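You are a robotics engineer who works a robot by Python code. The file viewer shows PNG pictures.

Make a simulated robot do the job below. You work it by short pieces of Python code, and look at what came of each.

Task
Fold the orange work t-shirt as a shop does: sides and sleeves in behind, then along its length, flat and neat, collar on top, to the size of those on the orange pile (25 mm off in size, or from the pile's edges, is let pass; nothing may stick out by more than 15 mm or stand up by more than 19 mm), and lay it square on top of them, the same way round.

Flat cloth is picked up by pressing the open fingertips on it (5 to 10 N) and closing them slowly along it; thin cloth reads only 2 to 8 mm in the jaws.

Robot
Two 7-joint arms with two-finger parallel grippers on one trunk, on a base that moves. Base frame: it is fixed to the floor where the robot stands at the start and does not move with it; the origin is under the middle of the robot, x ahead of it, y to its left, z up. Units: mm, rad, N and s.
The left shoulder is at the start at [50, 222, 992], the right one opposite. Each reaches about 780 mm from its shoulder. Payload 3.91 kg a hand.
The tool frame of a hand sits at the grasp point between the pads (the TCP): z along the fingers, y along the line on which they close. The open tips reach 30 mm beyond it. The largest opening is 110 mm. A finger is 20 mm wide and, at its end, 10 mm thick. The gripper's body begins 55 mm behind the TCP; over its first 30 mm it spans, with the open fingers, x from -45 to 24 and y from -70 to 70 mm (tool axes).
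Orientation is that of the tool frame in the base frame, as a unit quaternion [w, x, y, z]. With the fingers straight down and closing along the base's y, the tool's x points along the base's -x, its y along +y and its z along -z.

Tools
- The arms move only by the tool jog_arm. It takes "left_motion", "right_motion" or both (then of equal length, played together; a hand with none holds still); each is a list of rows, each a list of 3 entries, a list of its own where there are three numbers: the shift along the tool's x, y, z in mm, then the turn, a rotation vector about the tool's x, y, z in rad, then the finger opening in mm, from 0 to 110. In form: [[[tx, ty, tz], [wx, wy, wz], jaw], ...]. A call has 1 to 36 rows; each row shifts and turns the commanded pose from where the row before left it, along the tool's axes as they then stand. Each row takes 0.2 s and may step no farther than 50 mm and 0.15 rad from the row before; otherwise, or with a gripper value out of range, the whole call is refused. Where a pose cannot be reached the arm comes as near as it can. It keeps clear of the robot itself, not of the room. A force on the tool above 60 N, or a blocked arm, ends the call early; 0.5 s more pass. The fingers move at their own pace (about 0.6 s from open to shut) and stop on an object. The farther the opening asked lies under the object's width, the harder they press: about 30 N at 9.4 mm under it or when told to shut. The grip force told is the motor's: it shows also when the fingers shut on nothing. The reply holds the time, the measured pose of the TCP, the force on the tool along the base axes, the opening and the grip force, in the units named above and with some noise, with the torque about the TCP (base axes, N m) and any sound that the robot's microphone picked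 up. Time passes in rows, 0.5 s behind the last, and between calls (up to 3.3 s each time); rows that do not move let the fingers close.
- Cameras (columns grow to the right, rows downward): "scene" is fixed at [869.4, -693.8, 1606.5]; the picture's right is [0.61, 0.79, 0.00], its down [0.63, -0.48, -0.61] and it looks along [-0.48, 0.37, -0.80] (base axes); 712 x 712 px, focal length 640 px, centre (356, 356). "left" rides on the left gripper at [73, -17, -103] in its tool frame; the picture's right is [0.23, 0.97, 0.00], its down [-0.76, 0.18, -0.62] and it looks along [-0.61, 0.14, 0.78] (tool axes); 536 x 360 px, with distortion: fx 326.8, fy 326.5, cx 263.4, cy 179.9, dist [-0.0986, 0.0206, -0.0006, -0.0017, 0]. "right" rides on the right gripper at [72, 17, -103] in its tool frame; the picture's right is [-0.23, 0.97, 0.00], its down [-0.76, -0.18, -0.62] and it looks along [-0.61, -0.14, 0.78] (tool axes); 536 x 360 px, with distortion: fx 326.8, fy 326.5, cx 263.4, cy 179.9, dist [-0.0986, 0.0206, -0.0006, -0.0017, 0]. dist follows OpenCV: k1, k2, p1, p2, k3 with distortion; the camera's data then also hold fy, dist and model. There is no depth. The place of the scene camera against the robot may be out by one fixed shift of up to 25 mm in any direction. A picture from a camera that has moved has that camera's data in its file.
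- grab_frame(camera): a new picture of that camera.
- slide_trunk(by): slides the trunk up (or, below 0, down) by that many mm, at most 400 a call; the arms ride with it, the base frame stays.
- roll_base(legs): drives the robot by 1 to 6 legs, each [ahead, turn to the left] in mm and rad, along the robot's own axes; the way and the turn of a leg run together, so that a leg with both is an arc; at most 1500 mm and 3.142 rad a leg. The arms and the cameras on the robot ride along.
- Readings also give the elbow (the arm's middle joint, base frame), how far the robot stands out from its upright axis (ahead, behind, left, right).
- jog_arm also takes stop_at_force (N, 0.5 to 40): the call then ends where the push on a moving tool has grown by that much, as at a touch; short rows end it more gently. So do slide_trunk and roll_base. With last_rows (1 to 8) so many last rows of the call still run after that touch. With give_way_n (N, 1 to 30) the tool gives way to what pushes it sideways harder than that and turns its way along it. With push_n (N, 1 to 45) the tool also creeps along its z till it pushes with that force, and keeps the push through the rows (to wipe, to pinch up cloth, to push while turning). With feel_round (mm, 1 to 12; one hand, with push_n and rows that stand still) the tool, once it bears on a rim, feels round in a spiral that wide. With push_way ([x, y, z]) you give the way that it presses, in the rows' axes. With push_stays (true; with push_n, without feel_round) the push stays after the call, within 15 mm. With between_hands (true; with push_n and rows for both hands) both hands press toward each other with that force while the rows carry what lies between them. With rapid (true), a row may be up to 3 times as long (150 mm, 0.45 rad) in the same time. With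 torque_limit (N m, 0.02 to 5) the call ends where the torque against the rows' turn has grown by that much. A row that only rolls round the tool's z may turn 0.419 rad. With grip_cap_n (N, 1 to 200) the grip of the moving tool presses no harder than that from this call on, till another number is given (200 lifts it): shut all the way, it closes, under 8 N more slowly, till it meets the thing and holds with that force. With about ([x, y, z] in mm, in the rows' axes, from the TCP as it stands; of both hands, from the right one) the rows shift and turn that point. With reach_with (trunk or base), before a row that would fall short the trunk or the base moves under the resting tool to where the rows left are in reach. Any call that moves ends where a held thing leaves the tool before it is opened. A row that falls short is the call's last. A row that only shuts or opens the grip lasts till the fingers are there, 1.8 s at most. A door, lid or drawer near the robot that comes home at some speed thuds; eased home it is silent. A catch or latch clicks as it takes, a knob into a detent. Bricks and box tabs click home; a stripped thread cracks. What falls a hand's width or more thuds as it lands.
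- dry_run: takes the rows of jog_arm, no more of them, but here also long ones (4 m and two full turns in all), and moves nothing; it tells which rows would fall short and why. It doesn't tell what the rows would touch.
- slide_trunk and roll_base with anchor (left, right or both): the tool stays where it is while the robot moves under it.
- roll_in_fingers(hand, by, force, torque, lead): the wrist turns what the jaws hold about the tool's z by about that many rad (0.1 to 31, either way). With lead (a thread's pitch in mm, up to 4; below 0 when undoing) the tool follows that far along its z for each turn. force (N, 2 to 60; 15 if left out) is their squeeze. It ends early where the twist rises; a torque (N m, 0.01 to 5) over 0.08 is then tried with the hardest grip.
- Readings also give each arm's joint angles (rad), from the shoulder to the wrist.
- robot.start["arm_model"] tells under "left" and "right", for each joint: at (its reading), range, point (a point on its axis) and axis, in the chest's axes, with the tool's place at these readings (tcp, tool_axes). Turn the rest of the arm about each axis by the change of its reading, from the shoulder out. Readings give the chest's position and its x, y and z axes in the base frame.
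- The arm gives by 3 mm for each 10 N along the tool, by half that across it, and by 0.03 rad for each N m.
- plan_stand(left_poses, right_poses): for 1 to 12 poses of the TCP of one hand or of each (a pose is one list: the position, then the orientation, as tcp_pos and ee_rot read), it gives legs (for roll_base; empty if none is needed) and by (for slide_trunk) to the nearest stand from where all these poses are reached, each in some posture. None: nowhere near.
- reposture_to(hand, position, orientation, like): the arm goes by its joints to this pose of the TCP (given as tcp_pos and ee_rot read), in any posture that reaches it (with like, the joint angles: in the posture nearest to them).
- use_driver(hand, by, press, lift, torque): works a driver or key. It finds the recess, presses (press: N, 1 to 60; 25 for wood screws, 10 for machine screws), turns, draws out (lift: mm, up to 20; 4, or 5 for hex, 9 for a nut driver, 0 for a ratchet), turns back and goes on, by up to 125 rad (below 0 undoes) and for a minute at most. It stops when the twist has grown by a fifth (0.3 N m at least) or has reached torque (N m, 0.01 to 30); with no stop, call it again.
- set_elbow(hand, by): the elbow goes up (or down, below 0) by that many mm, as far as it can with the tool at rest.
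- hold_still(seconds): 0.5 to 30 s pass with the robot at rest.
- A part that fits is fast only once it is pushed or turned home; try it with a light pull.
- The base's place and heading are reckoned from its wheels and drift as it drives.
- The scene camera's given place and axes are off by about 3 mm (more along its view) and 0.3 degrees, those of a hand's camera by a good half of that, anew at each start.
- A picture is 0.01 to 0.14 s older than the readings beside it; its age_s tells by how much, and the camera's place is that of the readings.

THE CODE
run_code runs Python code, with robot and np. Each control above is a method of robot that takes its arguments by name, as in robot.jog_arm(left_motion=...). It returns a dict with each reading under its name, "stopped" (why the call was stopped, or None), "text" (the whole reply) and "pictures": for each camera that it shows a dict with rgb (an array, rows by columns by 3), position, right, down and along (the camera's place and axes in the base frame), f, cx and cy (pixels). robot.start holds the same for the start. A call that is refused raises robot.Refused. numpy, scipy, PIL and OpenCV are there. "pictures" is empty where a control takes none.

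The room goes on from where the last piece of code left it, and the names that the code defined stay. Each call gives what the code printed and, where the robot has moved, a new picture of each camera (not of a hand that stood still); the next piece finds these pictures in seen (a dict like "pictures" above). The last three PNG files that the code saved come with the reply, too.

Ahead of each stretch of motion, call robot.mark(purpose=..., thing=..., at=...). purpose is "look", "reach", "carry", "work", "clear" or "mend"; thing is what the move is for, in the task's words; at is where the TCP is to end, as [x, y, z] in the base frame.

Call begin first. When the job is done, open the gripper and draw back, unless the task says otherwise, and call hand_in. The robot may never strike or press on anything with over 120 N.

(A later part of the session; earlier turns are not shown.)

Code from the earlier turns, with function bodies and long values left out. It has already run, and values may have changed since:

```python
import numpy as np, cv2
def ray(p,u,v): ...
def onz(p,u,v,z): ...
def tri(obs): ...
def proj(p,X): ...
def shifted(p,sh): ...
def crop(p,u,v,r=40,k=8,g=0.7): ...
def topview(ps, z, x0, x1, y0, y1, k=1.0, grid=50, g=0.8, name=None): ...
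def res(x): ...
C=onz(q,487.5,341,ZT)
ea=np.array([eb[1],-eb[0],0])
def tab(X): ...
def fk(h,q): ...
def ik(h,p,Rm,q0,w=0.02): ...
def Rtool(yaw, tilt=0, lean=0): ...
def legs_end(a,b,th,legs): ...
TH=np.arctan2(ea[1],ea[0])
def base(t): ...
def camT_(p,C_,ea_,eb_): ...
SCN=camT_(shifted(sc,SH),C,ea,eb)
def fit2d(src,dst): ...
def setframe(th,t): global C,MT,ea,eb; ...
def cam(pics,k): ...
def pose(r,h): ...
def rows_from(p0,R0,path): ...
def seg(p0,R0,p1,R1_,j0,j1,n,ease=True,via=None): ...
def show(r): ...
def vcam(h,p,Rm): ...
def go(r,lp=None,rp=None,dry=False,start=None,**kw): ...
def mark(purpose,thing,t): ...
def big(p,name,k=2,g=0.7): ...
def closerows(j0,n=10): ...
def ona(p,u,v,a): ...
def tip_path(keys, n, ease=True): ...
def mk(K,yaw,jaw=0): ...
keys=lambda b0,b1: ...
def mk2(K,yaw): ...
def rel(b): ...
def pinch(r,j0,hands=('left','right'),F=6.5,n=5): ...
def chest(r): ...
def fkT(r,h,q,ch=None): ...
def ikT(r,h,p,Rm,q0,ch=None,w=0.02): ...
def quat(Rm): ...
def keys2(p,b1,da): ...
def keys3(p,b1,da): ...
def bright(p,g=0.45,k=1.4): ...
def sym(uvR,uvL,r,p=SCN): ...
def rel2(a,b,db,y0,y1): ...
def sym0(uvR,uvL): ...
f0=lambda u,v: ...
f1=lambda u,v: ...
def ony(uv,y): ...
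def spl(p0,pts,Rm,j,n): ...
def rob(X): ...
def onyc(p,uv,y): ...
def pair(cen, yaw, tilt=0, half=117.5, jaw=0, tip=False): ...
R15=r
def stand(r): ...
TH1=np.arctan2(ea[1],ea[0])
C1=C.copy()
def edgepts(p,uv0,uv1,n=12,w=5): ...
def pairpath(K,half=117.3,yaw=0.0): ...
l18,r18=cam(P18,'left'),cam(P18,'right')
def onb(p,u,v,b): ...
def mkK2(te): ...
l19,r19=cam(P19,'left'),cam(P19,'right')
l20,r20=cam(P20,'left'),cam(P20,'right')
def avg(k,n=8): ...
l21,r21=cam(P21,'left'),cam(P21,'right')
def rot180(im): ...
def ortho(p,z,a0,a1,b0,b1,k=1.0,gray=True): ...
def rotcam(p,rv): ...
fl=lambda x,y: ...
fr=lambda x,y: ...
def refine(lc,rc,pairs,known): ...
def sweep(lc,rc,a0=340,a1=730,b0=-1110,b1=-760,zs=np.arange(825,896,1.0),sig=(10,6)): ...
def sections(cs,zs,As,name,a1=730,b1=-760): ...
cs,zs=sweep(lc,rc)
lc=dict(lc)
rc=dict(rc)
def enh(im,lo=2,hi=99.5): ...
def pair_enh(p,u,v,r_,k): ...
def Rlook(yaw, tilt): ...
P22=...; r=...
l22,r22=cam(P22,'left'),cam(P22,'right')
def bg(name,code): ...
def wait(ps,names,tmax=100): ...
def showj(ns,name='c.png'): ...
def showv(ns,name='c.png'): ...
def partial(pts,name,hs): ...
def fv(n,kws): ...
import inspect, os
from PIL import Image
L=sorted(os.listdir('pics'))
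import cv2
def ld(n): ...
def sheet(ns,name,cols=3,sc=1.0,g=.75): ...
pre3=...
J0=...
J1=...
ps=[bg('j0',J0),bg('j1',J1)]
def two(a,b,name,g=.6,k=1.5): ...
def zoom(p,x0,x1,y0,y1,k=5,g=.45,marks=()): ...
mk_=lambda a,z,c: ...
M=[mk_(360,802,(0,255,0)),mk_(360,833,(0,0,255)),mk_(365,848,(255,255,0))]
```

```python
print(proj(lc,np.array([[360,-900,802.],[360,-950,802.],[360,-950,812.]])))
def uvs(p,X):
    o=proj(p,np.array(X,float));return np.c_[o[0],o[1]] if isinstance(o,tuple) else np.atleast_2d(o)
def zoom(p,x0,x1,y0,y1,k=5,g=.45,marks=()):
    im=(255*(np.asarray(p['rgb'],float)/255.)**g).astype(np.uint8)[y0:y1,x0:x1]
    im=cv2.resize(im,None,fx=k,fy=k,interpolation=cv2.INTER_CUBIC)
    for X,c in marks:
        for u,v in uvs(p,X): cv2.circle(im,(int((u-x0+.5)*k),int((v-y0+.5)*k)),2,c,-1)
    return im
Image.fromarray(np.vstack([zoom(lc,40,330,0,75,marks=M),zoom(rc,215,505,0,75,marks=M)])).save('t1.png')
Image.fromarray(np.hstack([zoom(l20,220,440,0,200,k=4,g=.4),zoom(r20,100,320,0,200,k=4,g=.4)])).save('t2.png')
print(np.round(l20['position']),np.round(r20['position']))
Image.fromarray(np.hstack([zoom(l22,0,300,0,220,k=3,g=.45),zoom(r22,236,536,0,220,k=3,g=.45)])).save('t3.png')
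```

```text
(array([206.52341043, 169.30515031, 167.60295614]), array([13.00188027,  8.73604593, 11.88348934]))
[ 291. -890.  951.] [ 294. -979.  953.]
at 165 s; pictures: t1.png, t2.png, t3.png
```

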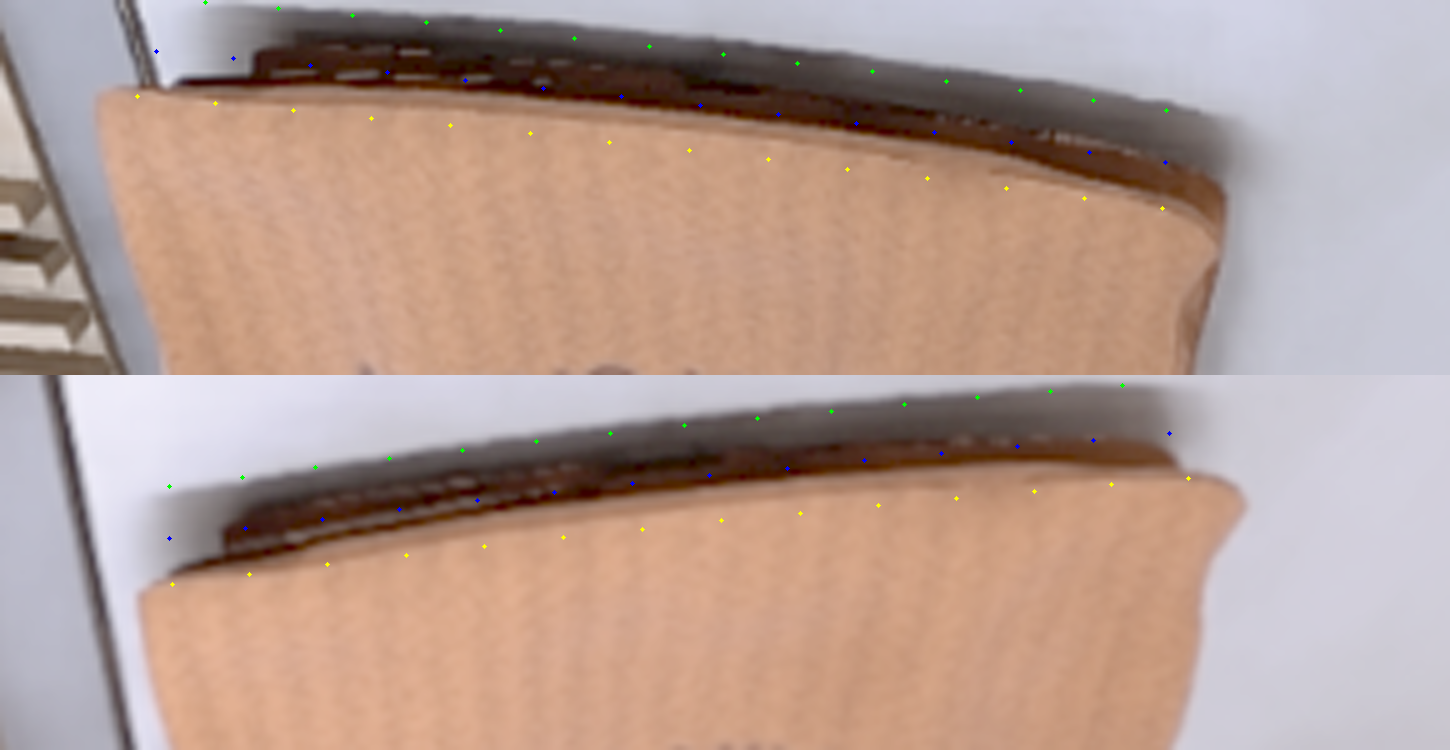

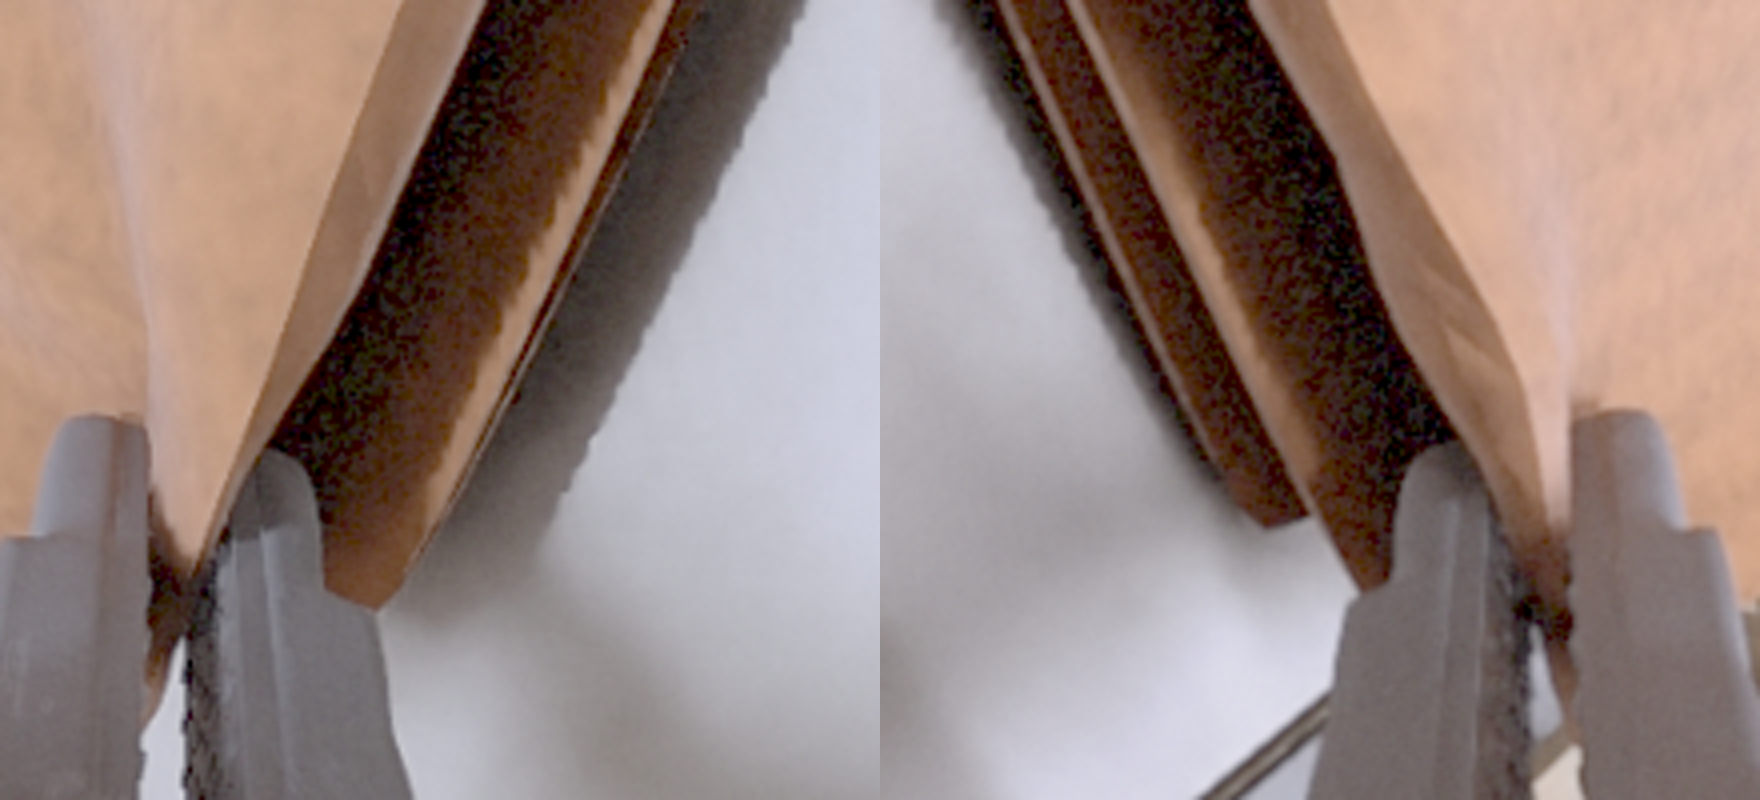

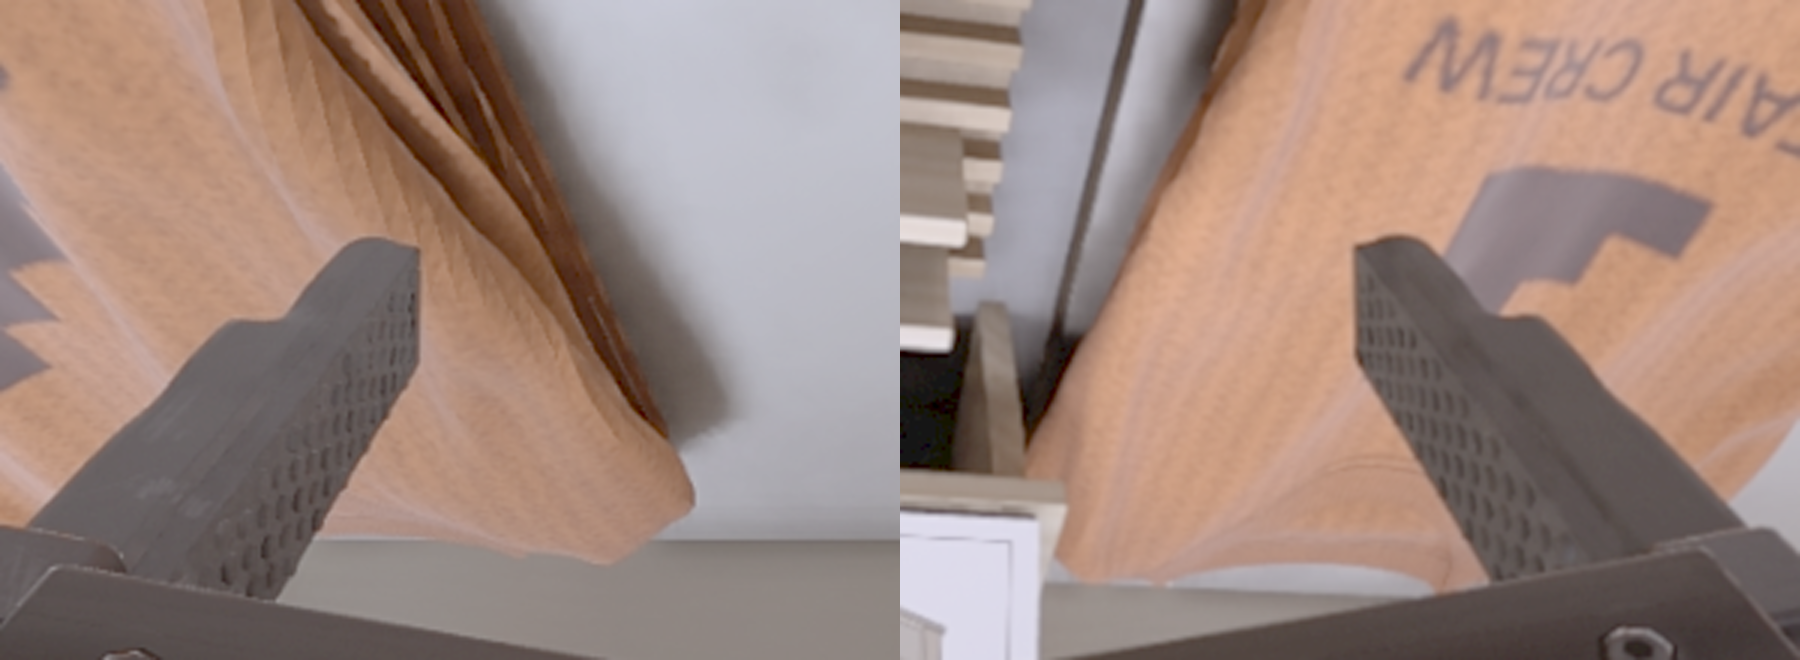

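```python
open('sec.py','w').write('''
from clothsim import *
def section(s,ax,val,k=1500,W=560,H=130,x=None,c=None,z0=0.):
    x=s.x if x is None else x;T=s.T;im=np.full((H,W,3),255,np.uint8);o=1-ax
    c=(-.935 if ax==0 else .55) if c is None else c
    pj=lambda p:(int(8*(W/2+(p[o]-c)*k*(-1 if ax==0 else 1))),int(8*(H-4-(p[2]-z0)*k)))
    if s.pile:
        lo,hi=((-1.073,-.797) if ax==0 else (.36,.694));P=np.zeros((2,3));P[:,o]=lo,hi;P[1,2]=.033
        cv2.rectangle(im,pj(P[0]),pj(P[1]),(200,200,200),-1,8,3)
    d=x[:,ax]-val
    for t in np.where((d[T].min(1)<0)&(d[T].max(1)>0))[0]:
        ps=[]
        for i in range(3):
            a,b=T[t,i],T[t,(i+1)%3]
            if d[a]*d[b]<0: ps.append(x[a]+(x[b]-x[a])*d[a]/(d[a]-d[b]))
        if len(ps)<2: continue
        u,v=s.TU[t];col=(240,120,20) if abs(u)<.14 else ((0,190,0) if u>0 else (40,80,255))
        if v>.362: col=(120,40,0) if abs(u)<.14 else ((0,80,0) if u>0 else (0,0,110))
        cv2.line(im,pj(ps[0]),pj(ps[1]),col,1,cv2.LINE_AA,3)
    cv2.putText(im,'%s=%d'%('ab'[ax],val*1000),(2,10),0,.35,(0,0,0));return im
def secs(s):
    return np.vstack([section(s,0,a,H=100,z0=.025) for a in(.38,.45,.52,.59,.64,.68)]+[section(s,1,b,k=1300,H=100,z0=.02) for b in(-.82,-.87,-.936,-1.0,-1.05)])
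''')
import sys,importlib,pickle
sys.path.insert(0,os.getcwd())
import clothsim,sec
S0=pickle.load(open('s0.pk','rb'));S73=pickle.load(open('s73.pk','rb'));S1=pickle.load(open('s1.pk','rb'))
Image.fromarray(np.hstack([sec.secs(S0),sec.secs(S73),sec.secs(S1)])).save('t1.png')
for s_ in(S0,S73,S1): clothsim.report(s_)
for p_,uv in((l20,[(430/4+220,530/4),(670/4+220,0),(378/4+220,608/4)]),(r20,[((1075-880)/4+100,0),((1310-880)/4+100,510/4),((1000-880)/4+100,0),((1265-880)/4+100,527/4)])):
    print([np.round(onz(p_,u,v,z)) for u,v in uv for z in(833,822)])
```

```text
a 361..714 -761..-1104(342) -779..-1087(307) -790..-1078(288) -780..-1087(306) -769..-1098(329) zmax 79 top med 45
 a 355..712 -786..-1072(285) -785..-1071(286) -789..-1079(290) -795..-1075(280) -824..-1062(238) zmax 85 top med 55
 a 355..710 -750..-1102(352) -774..-1090(316) -790..-1080(289) -775..-1088(313) -755..-1095(340) zmax 67 top med 44
[array([ 358., -824.,  833.]), array([ 364., -818.,  822.]), array([ 355., -881.,  833.]), array([ 361., -881.,  822.]), array([ 360., -811.,  833.]), array([ 367., -804.,  822.])]
[array([ 363., -990.,  833.]), array([ 370., -991.,  822.]), array([  367., -1047.,   833.]), array([  374., -1054.,   822.]), array([ 356., -988.,  833.]), array([ 362., -988.,  822.]), array([  361., -1046.,   833.]), array([  367., -1052.,   822.])]
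at 165 s; pictures: t1.png
```

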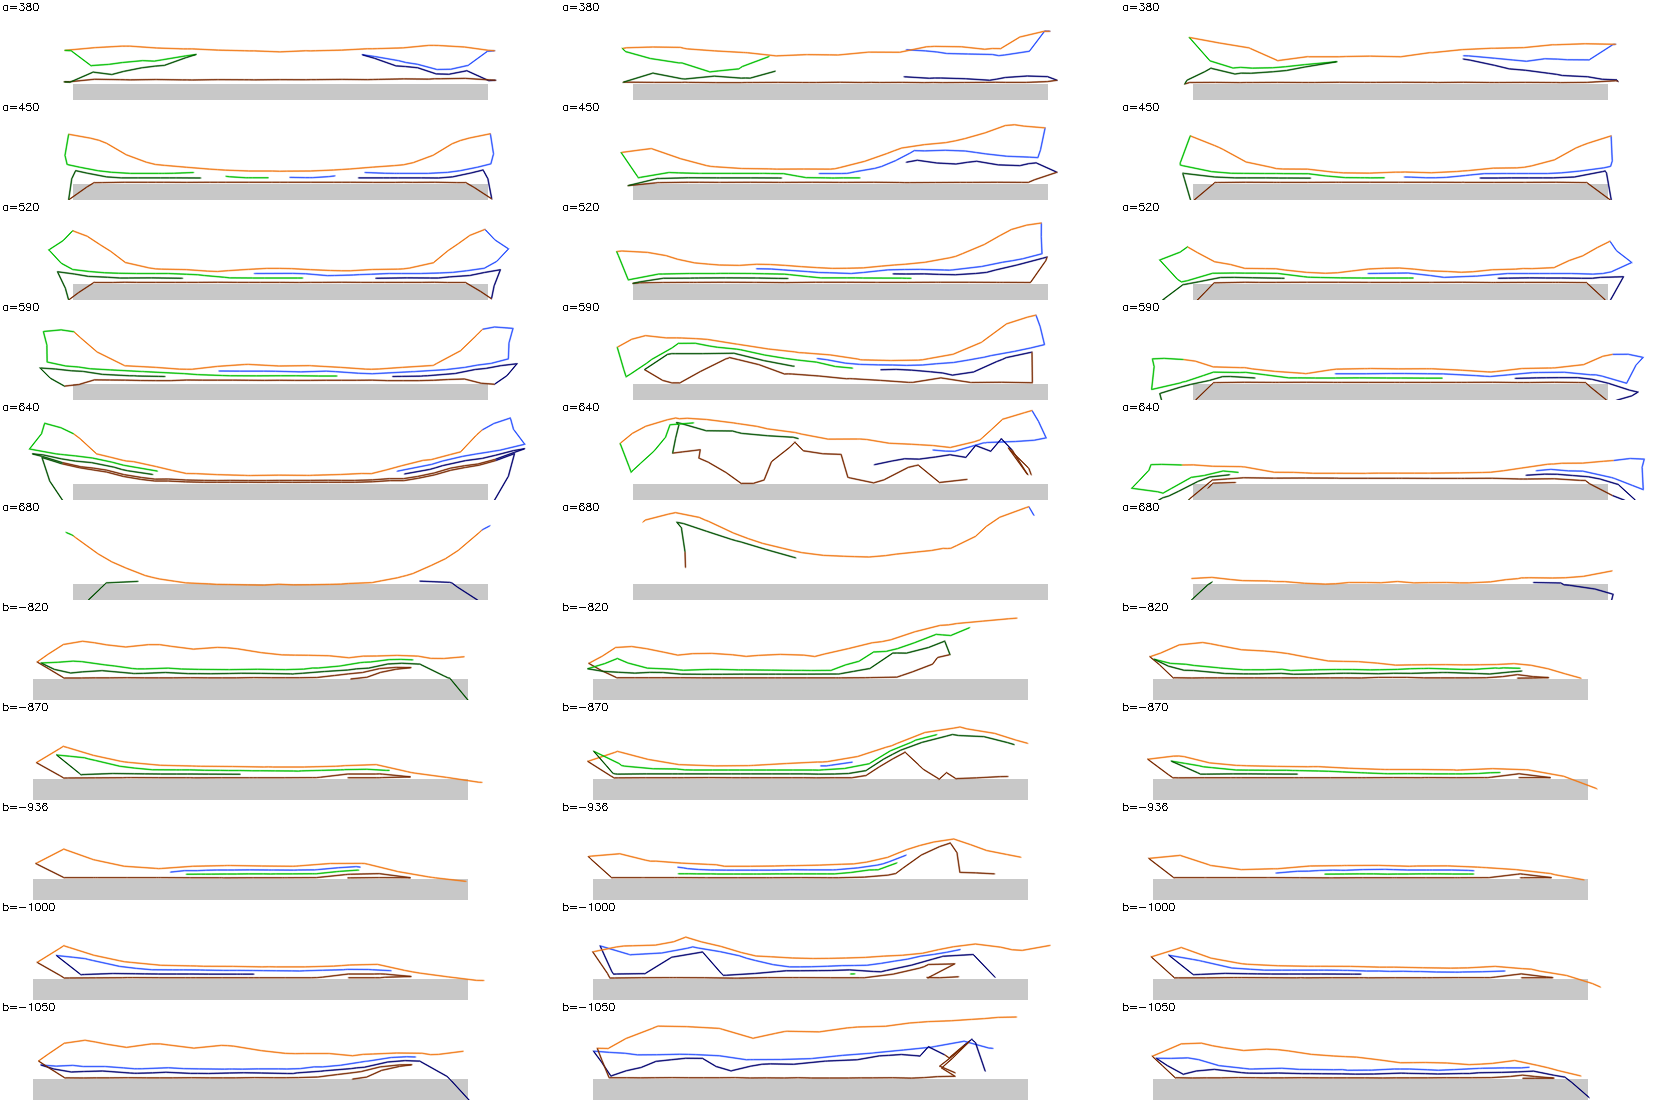

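```python
for n in ['17','18','19','20']:
    R_=globals()['R'+n];print(n,R_['clock'],np.round(pose(R_,'left')[0]),np.round(pose(R_,'left')[0]+30*pose(R_,'left')[1][:,2]),np.round(pose(R_,'left')[1],2).tolist(),np.round(globals()['l'+n]['position']))
two(l18['rgb'],r18['rgb'],'t1.png',g=.5);two(l19['rgb'],r19['rgb'],'t2.png',g=.5);two(ld('111_left'),ld('111_right'),'t3.png',g=.5)
import json
for n in ['105','107','111','114','118']: print(n,json.load(open('pics/%s_left.json'%n)))
```

```text
17 133.0 [ 162. -802. 1214.] [ 162. -802. 1184.] [[-0.0, -1.0, -0.0], [-1.0, 0.0, 0.01], [-0.01, 0.0, -1.0]] [ 178. -875. 1316.]
18 139.6 [ 520. -823. 1210.] [ 544. -823. 1192.] [[-0.0, -0.6, 0.8], [-1.0, 0.0, -0.0], [0.0, -0.8, -0.6]] [ 447. -896. 1284.]
19 151.0 [ 466. -820.  998.] [ 491. -821.  982.] [[-0.0, -0.51, 0.86], [-1.0, 0.0, -0.0], [0.0, -0.86, -0.51]] [ 385. -892. 1064.]
20 157.1 [ 359. -817.  872.] [ 381. -817.  853.] [[0.0, -0.66, 0.75], [-1.0, -0.0, 0.0], [-0.0, -0.75, -0.66]] [ 291. -890.  951.]
105 {'position': [588.8, -1109.9, 1283.7], 'right': [-0.6253, -0.0221, -0.7801], 'down': [-0.3199, 0.919, 0.2304], 'along': [0.7119, 0.3937, -0.5817], 'f': 326.8, 'cx': 263.4, 'cy': 179.9, 'fy': 326.5, 'dist': [-0.0986, 0.0206, -0.0006, -0.0017, 0], 'model': 'radial', 'age_s': 0.086}
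107 {'position': [588.7, -1109.6, 1283.8], 'right': [-0.6256, -0.0223, -0.7798], 'down': [-0.3201, 0.9189, 0.2305], 'along': [0.7115, 0.3938, -0.582], 'f': 326.8, 'cx': 263.4, 'cy': 179.9, 'fy': 326.5, 'dist': [-0.0986, 0.0206, -0.0006, -0.0017, 0], 'model': 'radial', 'age_s': 0.112}
111 {'position': [588.7, -1109.6, 1283.8], 'right': [-0.6256, -0.0223, -0.7798], 'down': [-0.32, 0.9189, 0.2305], 'along': [0.7115, 0.3938, -0.582], 'f': 326.8, 'cx': 263.4, 'cy': 179.9, 'fy': 326.5, 'dist': [-0.0986, 0.0206, -0.0006, -0.0017, 0], 'model': 'radial', 'age_s': 0.111}
114 {'position': [530.9, -1086.2, 1063.9], 'right': [-0.5436, -0.0499, -0.8378], 'down': [-0.337, 0.9272, 0.1635], 'along': [0.7687, 0.3711, -0.5209], 'f': 326.8, 'cx': 263.4, 'cy': 179.9, 'fy': 326.5, 'dist': [-0.0986, 0.0206, -0.0006, -0.0017, 0], 'model': 'radial', 'age_s': 0.091}
118 {'position': [443.5, -1053.7, 951.4], 'right': [-0.6808, -0.0022, -0.7324], 'down': [-0.3037, 0.9109, 0.2796], 'along': [0.6665, 0.4129, -0.6208], 'f': 326.8, 'cx': 263.4, 'cy': 179.9, 'fy': 326.5, 'dist': [-0.0986, 0.0206, -0.0006, -0.0017, 0], 'model': 'radial', 'age_s': 0.089}
at 165 s; pictures: t1.png, t2.png, t3.png
```

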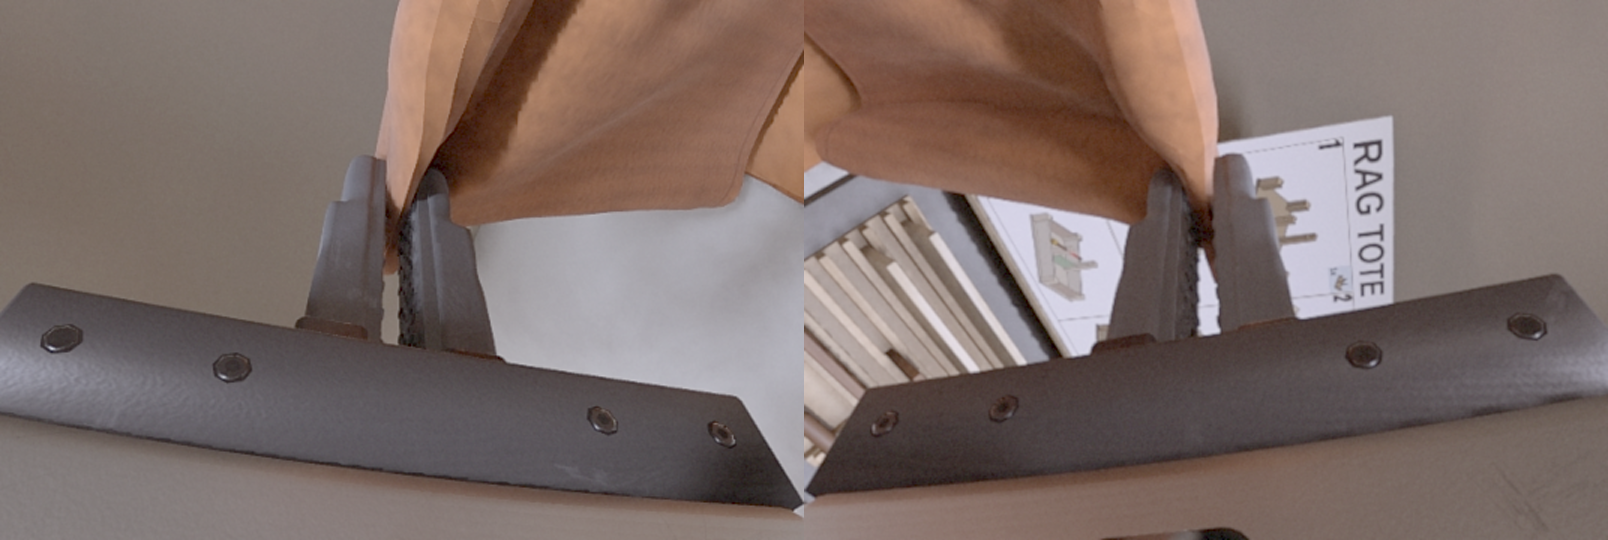

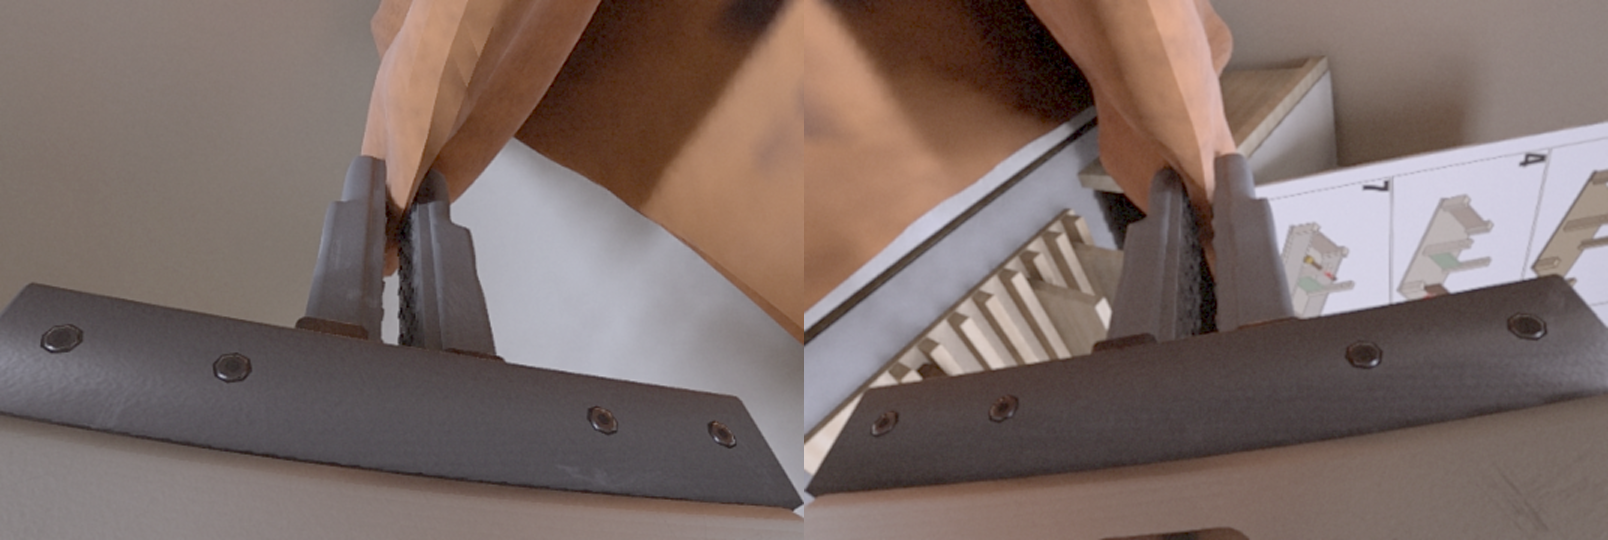

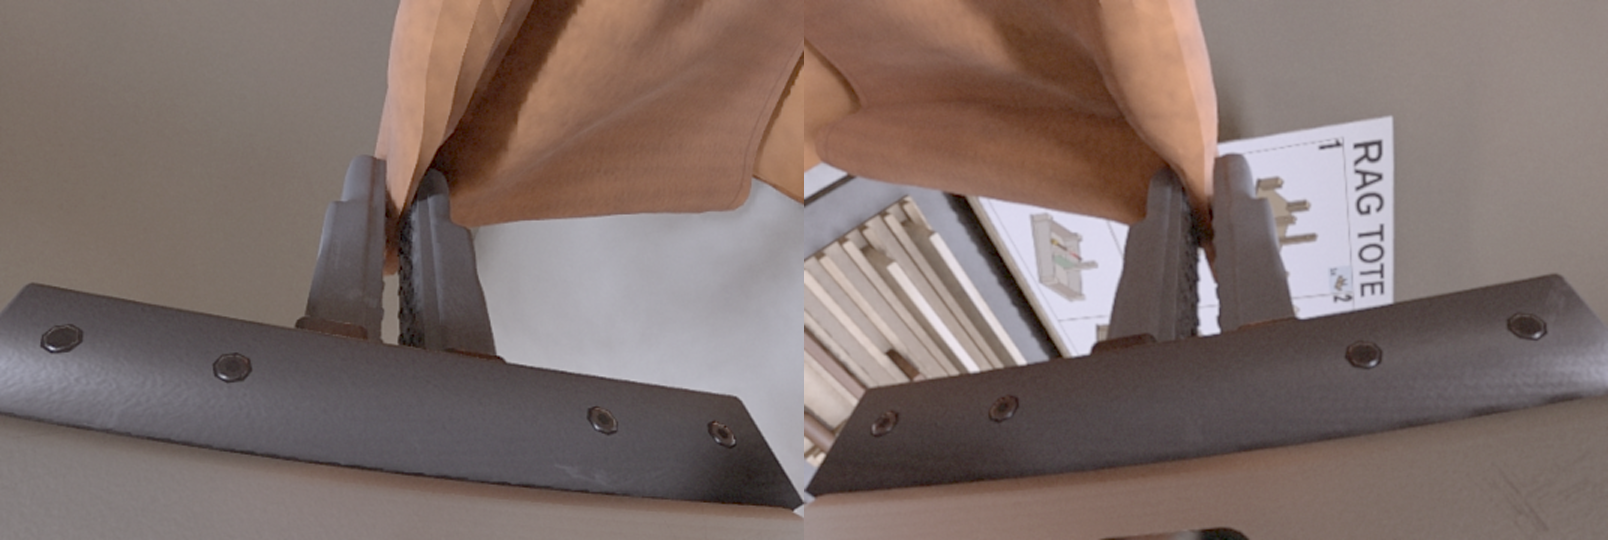

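```python
J0=pre3+'''
s=Sim(c=.021,shear=.7);strip(s);s.run(.6);report(s,'strip');pickle.dump(s,open('strip.pk','wb'));p=crease_pinch(s);print(p)
s.run(3,{'c':path([p,p+[0,0,380]])});s.run(1.2);report(s,'hang');pickle.dump((s,p+[0,0,380]),open('hang0.pk','wb'))
s.run(3,{'c':path([p+[0,0,380],(544,-940,390,0,-.93,0)])});s.run(1.5);report(s,'tilted');pickle.dump(s,open('hang1.pk','wb'))
'''
ps=[bg('j0',J0)];wait(ps,['j0'])
def render(p,X,T,TU,k=1.5,g=.5,alpha=.0):
    im=cv2.resize((255*(np.asarray(p['rgb'],float)/255.)**g).astype(np.uint8),None,fx=k,fy=k,interpolation=cv2.INTER_CUBIC)
    uv=(uvs(p,X)+.5)*k;d=(X-p['position'])@p['along'];m=np.full_like(im,200)
    n=np.cross(X[T[:,1]]-X[T[:,0]],X[T[:,2]]-X[T[:,0]]);n/=np.linalg.norm(n,axis=1)[:,None]+1e-9
    col=np.where((abs(TU[:,0])<.14)[:,None],[240,140,70],np.where((TU[:,0]>0)[:,None],[120,200,120],[120,150,240])).astype(float);col[TU[:,1]>.362]*=.75
    Lg=np.array([-.5,.3,.8]);ang=np.arccos(d/np.linalg.norm(X-p['position'],axis=1))
    for t in np.argsort(-np.linalg.norm(X[T].mean(1)-p['position'],axis=1)):
        if ang[T[t]].max()<1.0: cv2.fillConvexPoly(m,(uv[T[t]]*8).astype(np.int32),[int(q) for q in col[t]*(.35+.65*abs(n[t]@Lg))],cv2.LINE_8,3)
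    e=cv2.Canny((m!=200).any(2).astype(np.uint8)*255,50,100)>0;im[e]=(0,255,255)
    return im,m
H1=pickle.load(open('hang1.pk','rb'));X=H1.x*1000+[0,0,802]
a_,b_=render(l18,X,H1.T,H1.TU);c_,d_=render(r18,X,H1.T,H1.TU)
Image.fromarray(np.vstack([np.hstack([a_,c_])[:330],np.hstack([b_,d_])[:330]])).save('t1.png')
for n in ['15','16']:
    R_=globals()['R'+n];print(n,R_['clock'],R_['left_tcp_pos'],R_['right_tcp_pos'])
print(TH1,C1,C,TH, np.arctan2(ea[1],ea[0]))
```

```text
== j0
strip a 0..697 -792..-1075(282) -794..-1073(278) -795..-1072(277) -795..-1072(276) -796..-1072(276) zmax 23 top med 7
[ 340.43733926 -934.19599878    5.        ]
hang a 277..388 -777..-1091(313) -788..-1080(291) -793..-1074(281) -791..-1075(283) -785..-1083(298) zmax 412 top med 246
tilted a 499..609 -772..-1107(335) -789..-1090(300) -798..-1080(281) -792..-1086(294) -782..-1096(313) zmax 410 top med 255

[0]
15 118.6 [432.6, -391.3, 1214.7] [356.9, -612.5, 1214.9]
16 130.8 [270.4, -900.0, 1214.5] [192.7, -1119.7, 1215.2]
-0.3357432927667416 [ 469.74386776 -119.7250518   802.        ] [ 461.71845951 -116.92454786  802.        ] -0.3536841926457387 -0.3357432927667416
at 165 s; pictures: t1.png
```

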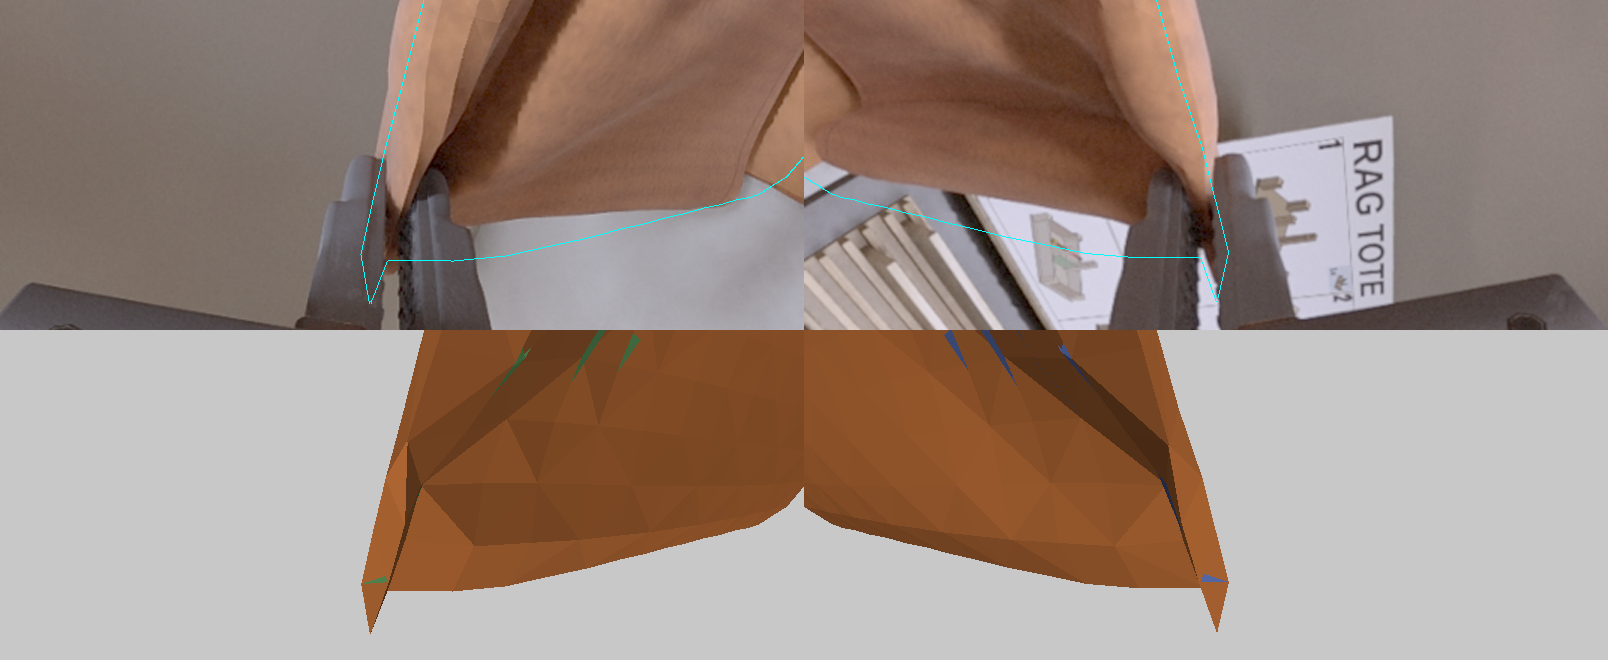

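```python
for p_,uv in((l18,[(735,205),(742,165),(775,90),(803,45),(600,212),(470,226)]),(r18,[(16,155),(56,105),(30,75),(0,40),(200,195),(335,220)])):
    for u,v in uv: print((u,v),[np.round(onz(p_,u/1.5,v/1.5,z)).tolist() for z in(870,890,910,1000,1100)])
k=H1.U[:,1]>.69;print(np.round(X[k][::2]).tolist())
H0,p0=pickle.load(open('hang0.pk','rb'))
Cs,THs=C.copy(),np.arctan2(ea[1],ea[0])
ims=[]
for n,R_ in(('092',None),('096',R15)):
    print(n,json.load(open('pics/%s_left.json'%n))['position'],json.load(open('pics/%s_right.json'%n))['position'])
def tabold(P):
    d=np.array(P,float)-C1;return np.array([d[0]*np.cos(TH1)+d[1]*np.sin(TH1),-d[0]*np.sin(TH1)+d[1]*np.cos(TH1),P[2]])
pl_,pr_=tabold(R15['left_tcp_pos']),tabold(R15['right_tcp_pos']);print(pl_,pr_)
Xh=(H0.x*1000-p0)+(pl_+pr_)/2-[0,0,30]
S96=dict(SCN,rgb=ld('096_scene'))
a_,b_=render(S96,Xh,H0.T,H0.TU,k=2,g=.8)
Image.fromarray(np.hstack([a_[250:950,50:750],b_[250:950,50:750]])).save('t1.png')
Image.fromarray(cv2.resize(ld('092_scene')[400:650,180:420],None,fx=3,fy=3,interpolation=cv2.INTER_CUBIC)).save('t2.png')
```

```text
(735, 205) [[517.0, -779.0, 870.0], [514.0, -785.0, 890.0], [510.0, -790.0, 910.0], [495.0, -816.0, 1000.0], [478.0, -844.0, 1100.0]]
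(742, 165) [[529.0, -806.0, 870.0], [525.0, -810.0, 890.0], [521.0, -815.0, 910.0], [503.0, -834.0, 1000.0], [484.0, -856.0, 1100.0]]
(775, 90) [[539.0, -860.0, 870.0], [534.0, -861.0, 890.0], [530.0, -863.0, 910.0], [510.0, -871.0, 1000.0], [488.0, -880.0, 1100.0]]
(803, 45) [[539.0, -891.0, 870.0], [535.0, -891.0, 890.0], [530.0, -891.0, 910.0], [510.0, -892.0, 1000.0], [488.0, -893.0, 1100.0]]
(600, 212) [[608.0, -712.0, 870.0], [600.0, -721.0, 890.0], [592.0, -730.0, 910.0], [557.0, -770.0, 1000.0], [519.0, -814.0, 1100.0]]
(470, 226) [[738.0, -607.0, 870.0], [724.0, -621.0, 890.0], [710.0, -635.0, 910.0], [646.0, -698.0, 1000.0], [576.0, -768.0, 1100.0]]
(16, 155) [[519.0, -1059.0, 870.0], [515.0, -1055.0, 890.0], [512.0, -1052.0, 910.0], [497.0, -1036.0, 1000.0], [480.0, -1018.0, 1100.0]]
(56, 105) [[561.0, -1041.0, 870.0], [555.0, -1039.0, 890.0], [550.0, -1036.0, 910.0], [526.0, -1024.0, 1000.0], [499.0, -1010.0, 1100.0]]
(30, 75) [[556.0, -1017.0, 870.0], [551.0, -1015.0, 890.0], [546.0, -1014.0, 910.0], [523.0, -1007.0, 1000.0], [497.0, -999.0, 1100.0]]
(0, 40) [[552.0, -991.0, 870.0], [547.0, -991.0, 890.0], [542.0, -990.0, 910.0], [520.0, -989.0, 1000.0], [495.0, -988.0, 1100.0]]
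(200, 195) [[627.0, -1160.0, 870.0], [618.0, -1152.0, 890.0], [610.0, -1143.0, 910.0], [571.0, -1106.0, 1000.0], [528.0, -1063.0, 1100.0]]
(335, 220) [[763.0, -1280.0, 870.0], [748.0, -1266.0, 890.0], [733.0, -1252.0, 910.0], [665.0, -1188.0, 1000.0], [589.0, -1117.0, 1100.0]]
[[556.0, -1035.0, 864.0], [557.0, -1076.0, 871.0], [524.0, -1097.0, 876.0], [501.0, -1064.0, 877.0], [499.0, -1023.0, 876.0], [501.0, -981.0, 875.0], [502.0, -940.0, 875.0], [501.0, -899.0, 876.0], [499.0, -857.0, 876.0], [500.0, -816.0, 877.0], [523.0, -783.0, 876.0], [557.0, -802.0, 871.0], [557.0, -842.0, 864.0]]
092 [477.0, -529.2, 1302.5] [567.4, -555.4, 1304.9]
096 [424.8, -465.3, 1316.7] [397.2, -549.4, 1319.1]
[  54.40611892 -268.64957403 1214.7       ] [  55.81177395 -502.43998045 1214.9       ]
at 165 s; pictures: t1.png, t2.png
```

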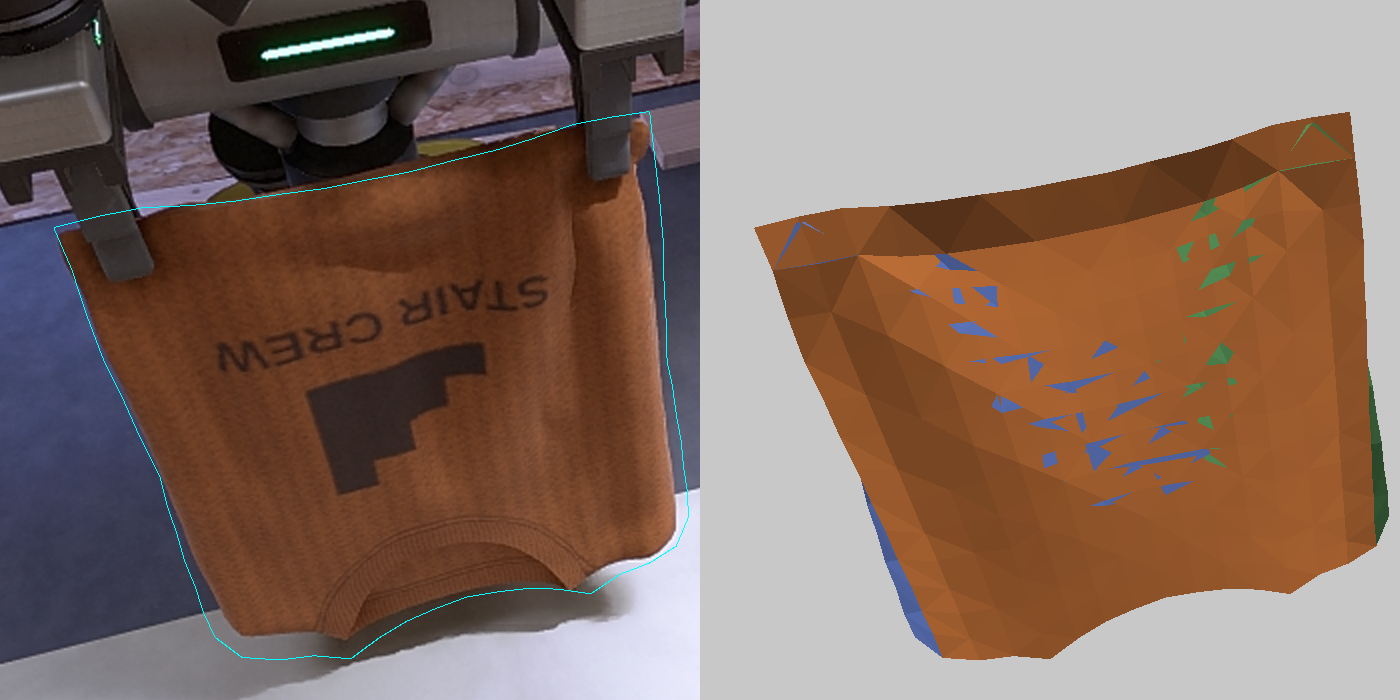

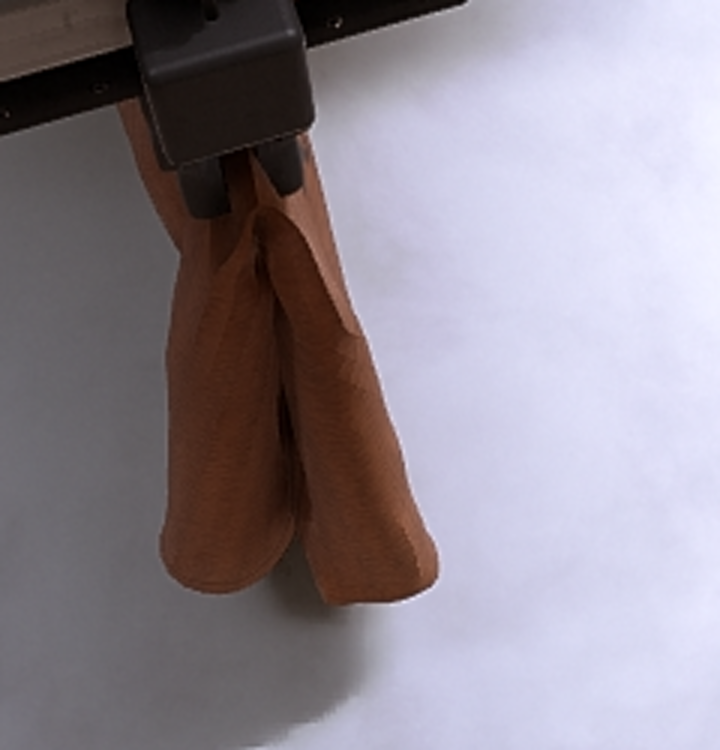

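```python
print(cs.shape,zs[0],zs[-1])
from scipy.ndimage import gaussian_filter
Z=zs[gaussian_filter(cs,(1,0,0)).argmax(0)] if cs.shape[0]==len(zs) else None
print(Z.shape)
np.set_printoptions(linewidth=200)
print('b:',[ -760-j for j in range(20,350,20)])
for a_ in range(720,350,-20): print(a_,Z[730-a_,20:350:20].astype(int))
Image.fromarray(np.hstack([zoom(lc,40,330,0,220,k=3,g=.8),zoom(rc,215,505,0,220,k=3,g=.8)])).save('t1.png')
```

```text
(71, 390, 350) 825.0 895.0
(390, 350)
b: [-780, -800, -820, -840, -860, -880, -900, -920, -940, -960, -980, -1000, -1020, -1040, -1060, -1080, -1100]
720 [845 848 833 832 841 833 832 831 834 832 833 834 893 846 829 847 825]
700 [853 859 856 853 845 838 837 837 843 844 845 843 895 850 830 857 825]
680 [863 874 876 858 876 878 877 851 860 852 860 877 853 853 831 863 855]
660 [895 884 860 860 834 892 891 888 867 849 892 890 856 855 856 865 882]
640 [832 893 860 861 859 856 854 895 886 849 851 856 859 856 854 845 825]
620 [855 860 883 860 859 856 856 855 895 871 849 856 860 856 852 866 825]
600 [852 880 863 857 855 854 857 857 850 847 848 858 860 895 867 883 875]
580 [871 875 884 853 852 853 858 857 848 847 850 860 860 893 862 882 865]
560 [859 895 895 825 876 853 859 855 847 847 853 860 880 887 855 876 842]
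540 [858 892 848 831 876 855 859 851 847 848 857 861 880 878 895 864 848]
520 [828 893 890 872 825 895 860 847 848 849 860 861 832 895 862 831 831]
500 [829 831 832 892 890 839 858 845 847 849 858 851 833 855 854 841 835]
480 [832 839 867 877 883 874 856 843 846 851 855 845 869 828 864 865 827]
460 [837 841 832 831 895 841 851 844 868 872 854 882 833 826 864 869 837]
440 [840 841 859 833 840 834 849 844 843 848 854 833 834 854 861 870 843]
420 [835 878 859 857 862 862 851 845 844 848 854 860 857 854 829 847 844]
400 [835 843 859 858 861 832 852 848 847 850 856 860 857 854 856 870 843]
380 [839 884 835 858 861 831 829 826 825 829 858 859 858 857 858 869 839]
360 [839 884 842 839 837 857 832 833 827 856 858 858 860 881 860 869 868]
at 165 s; pictures: t1.png
```

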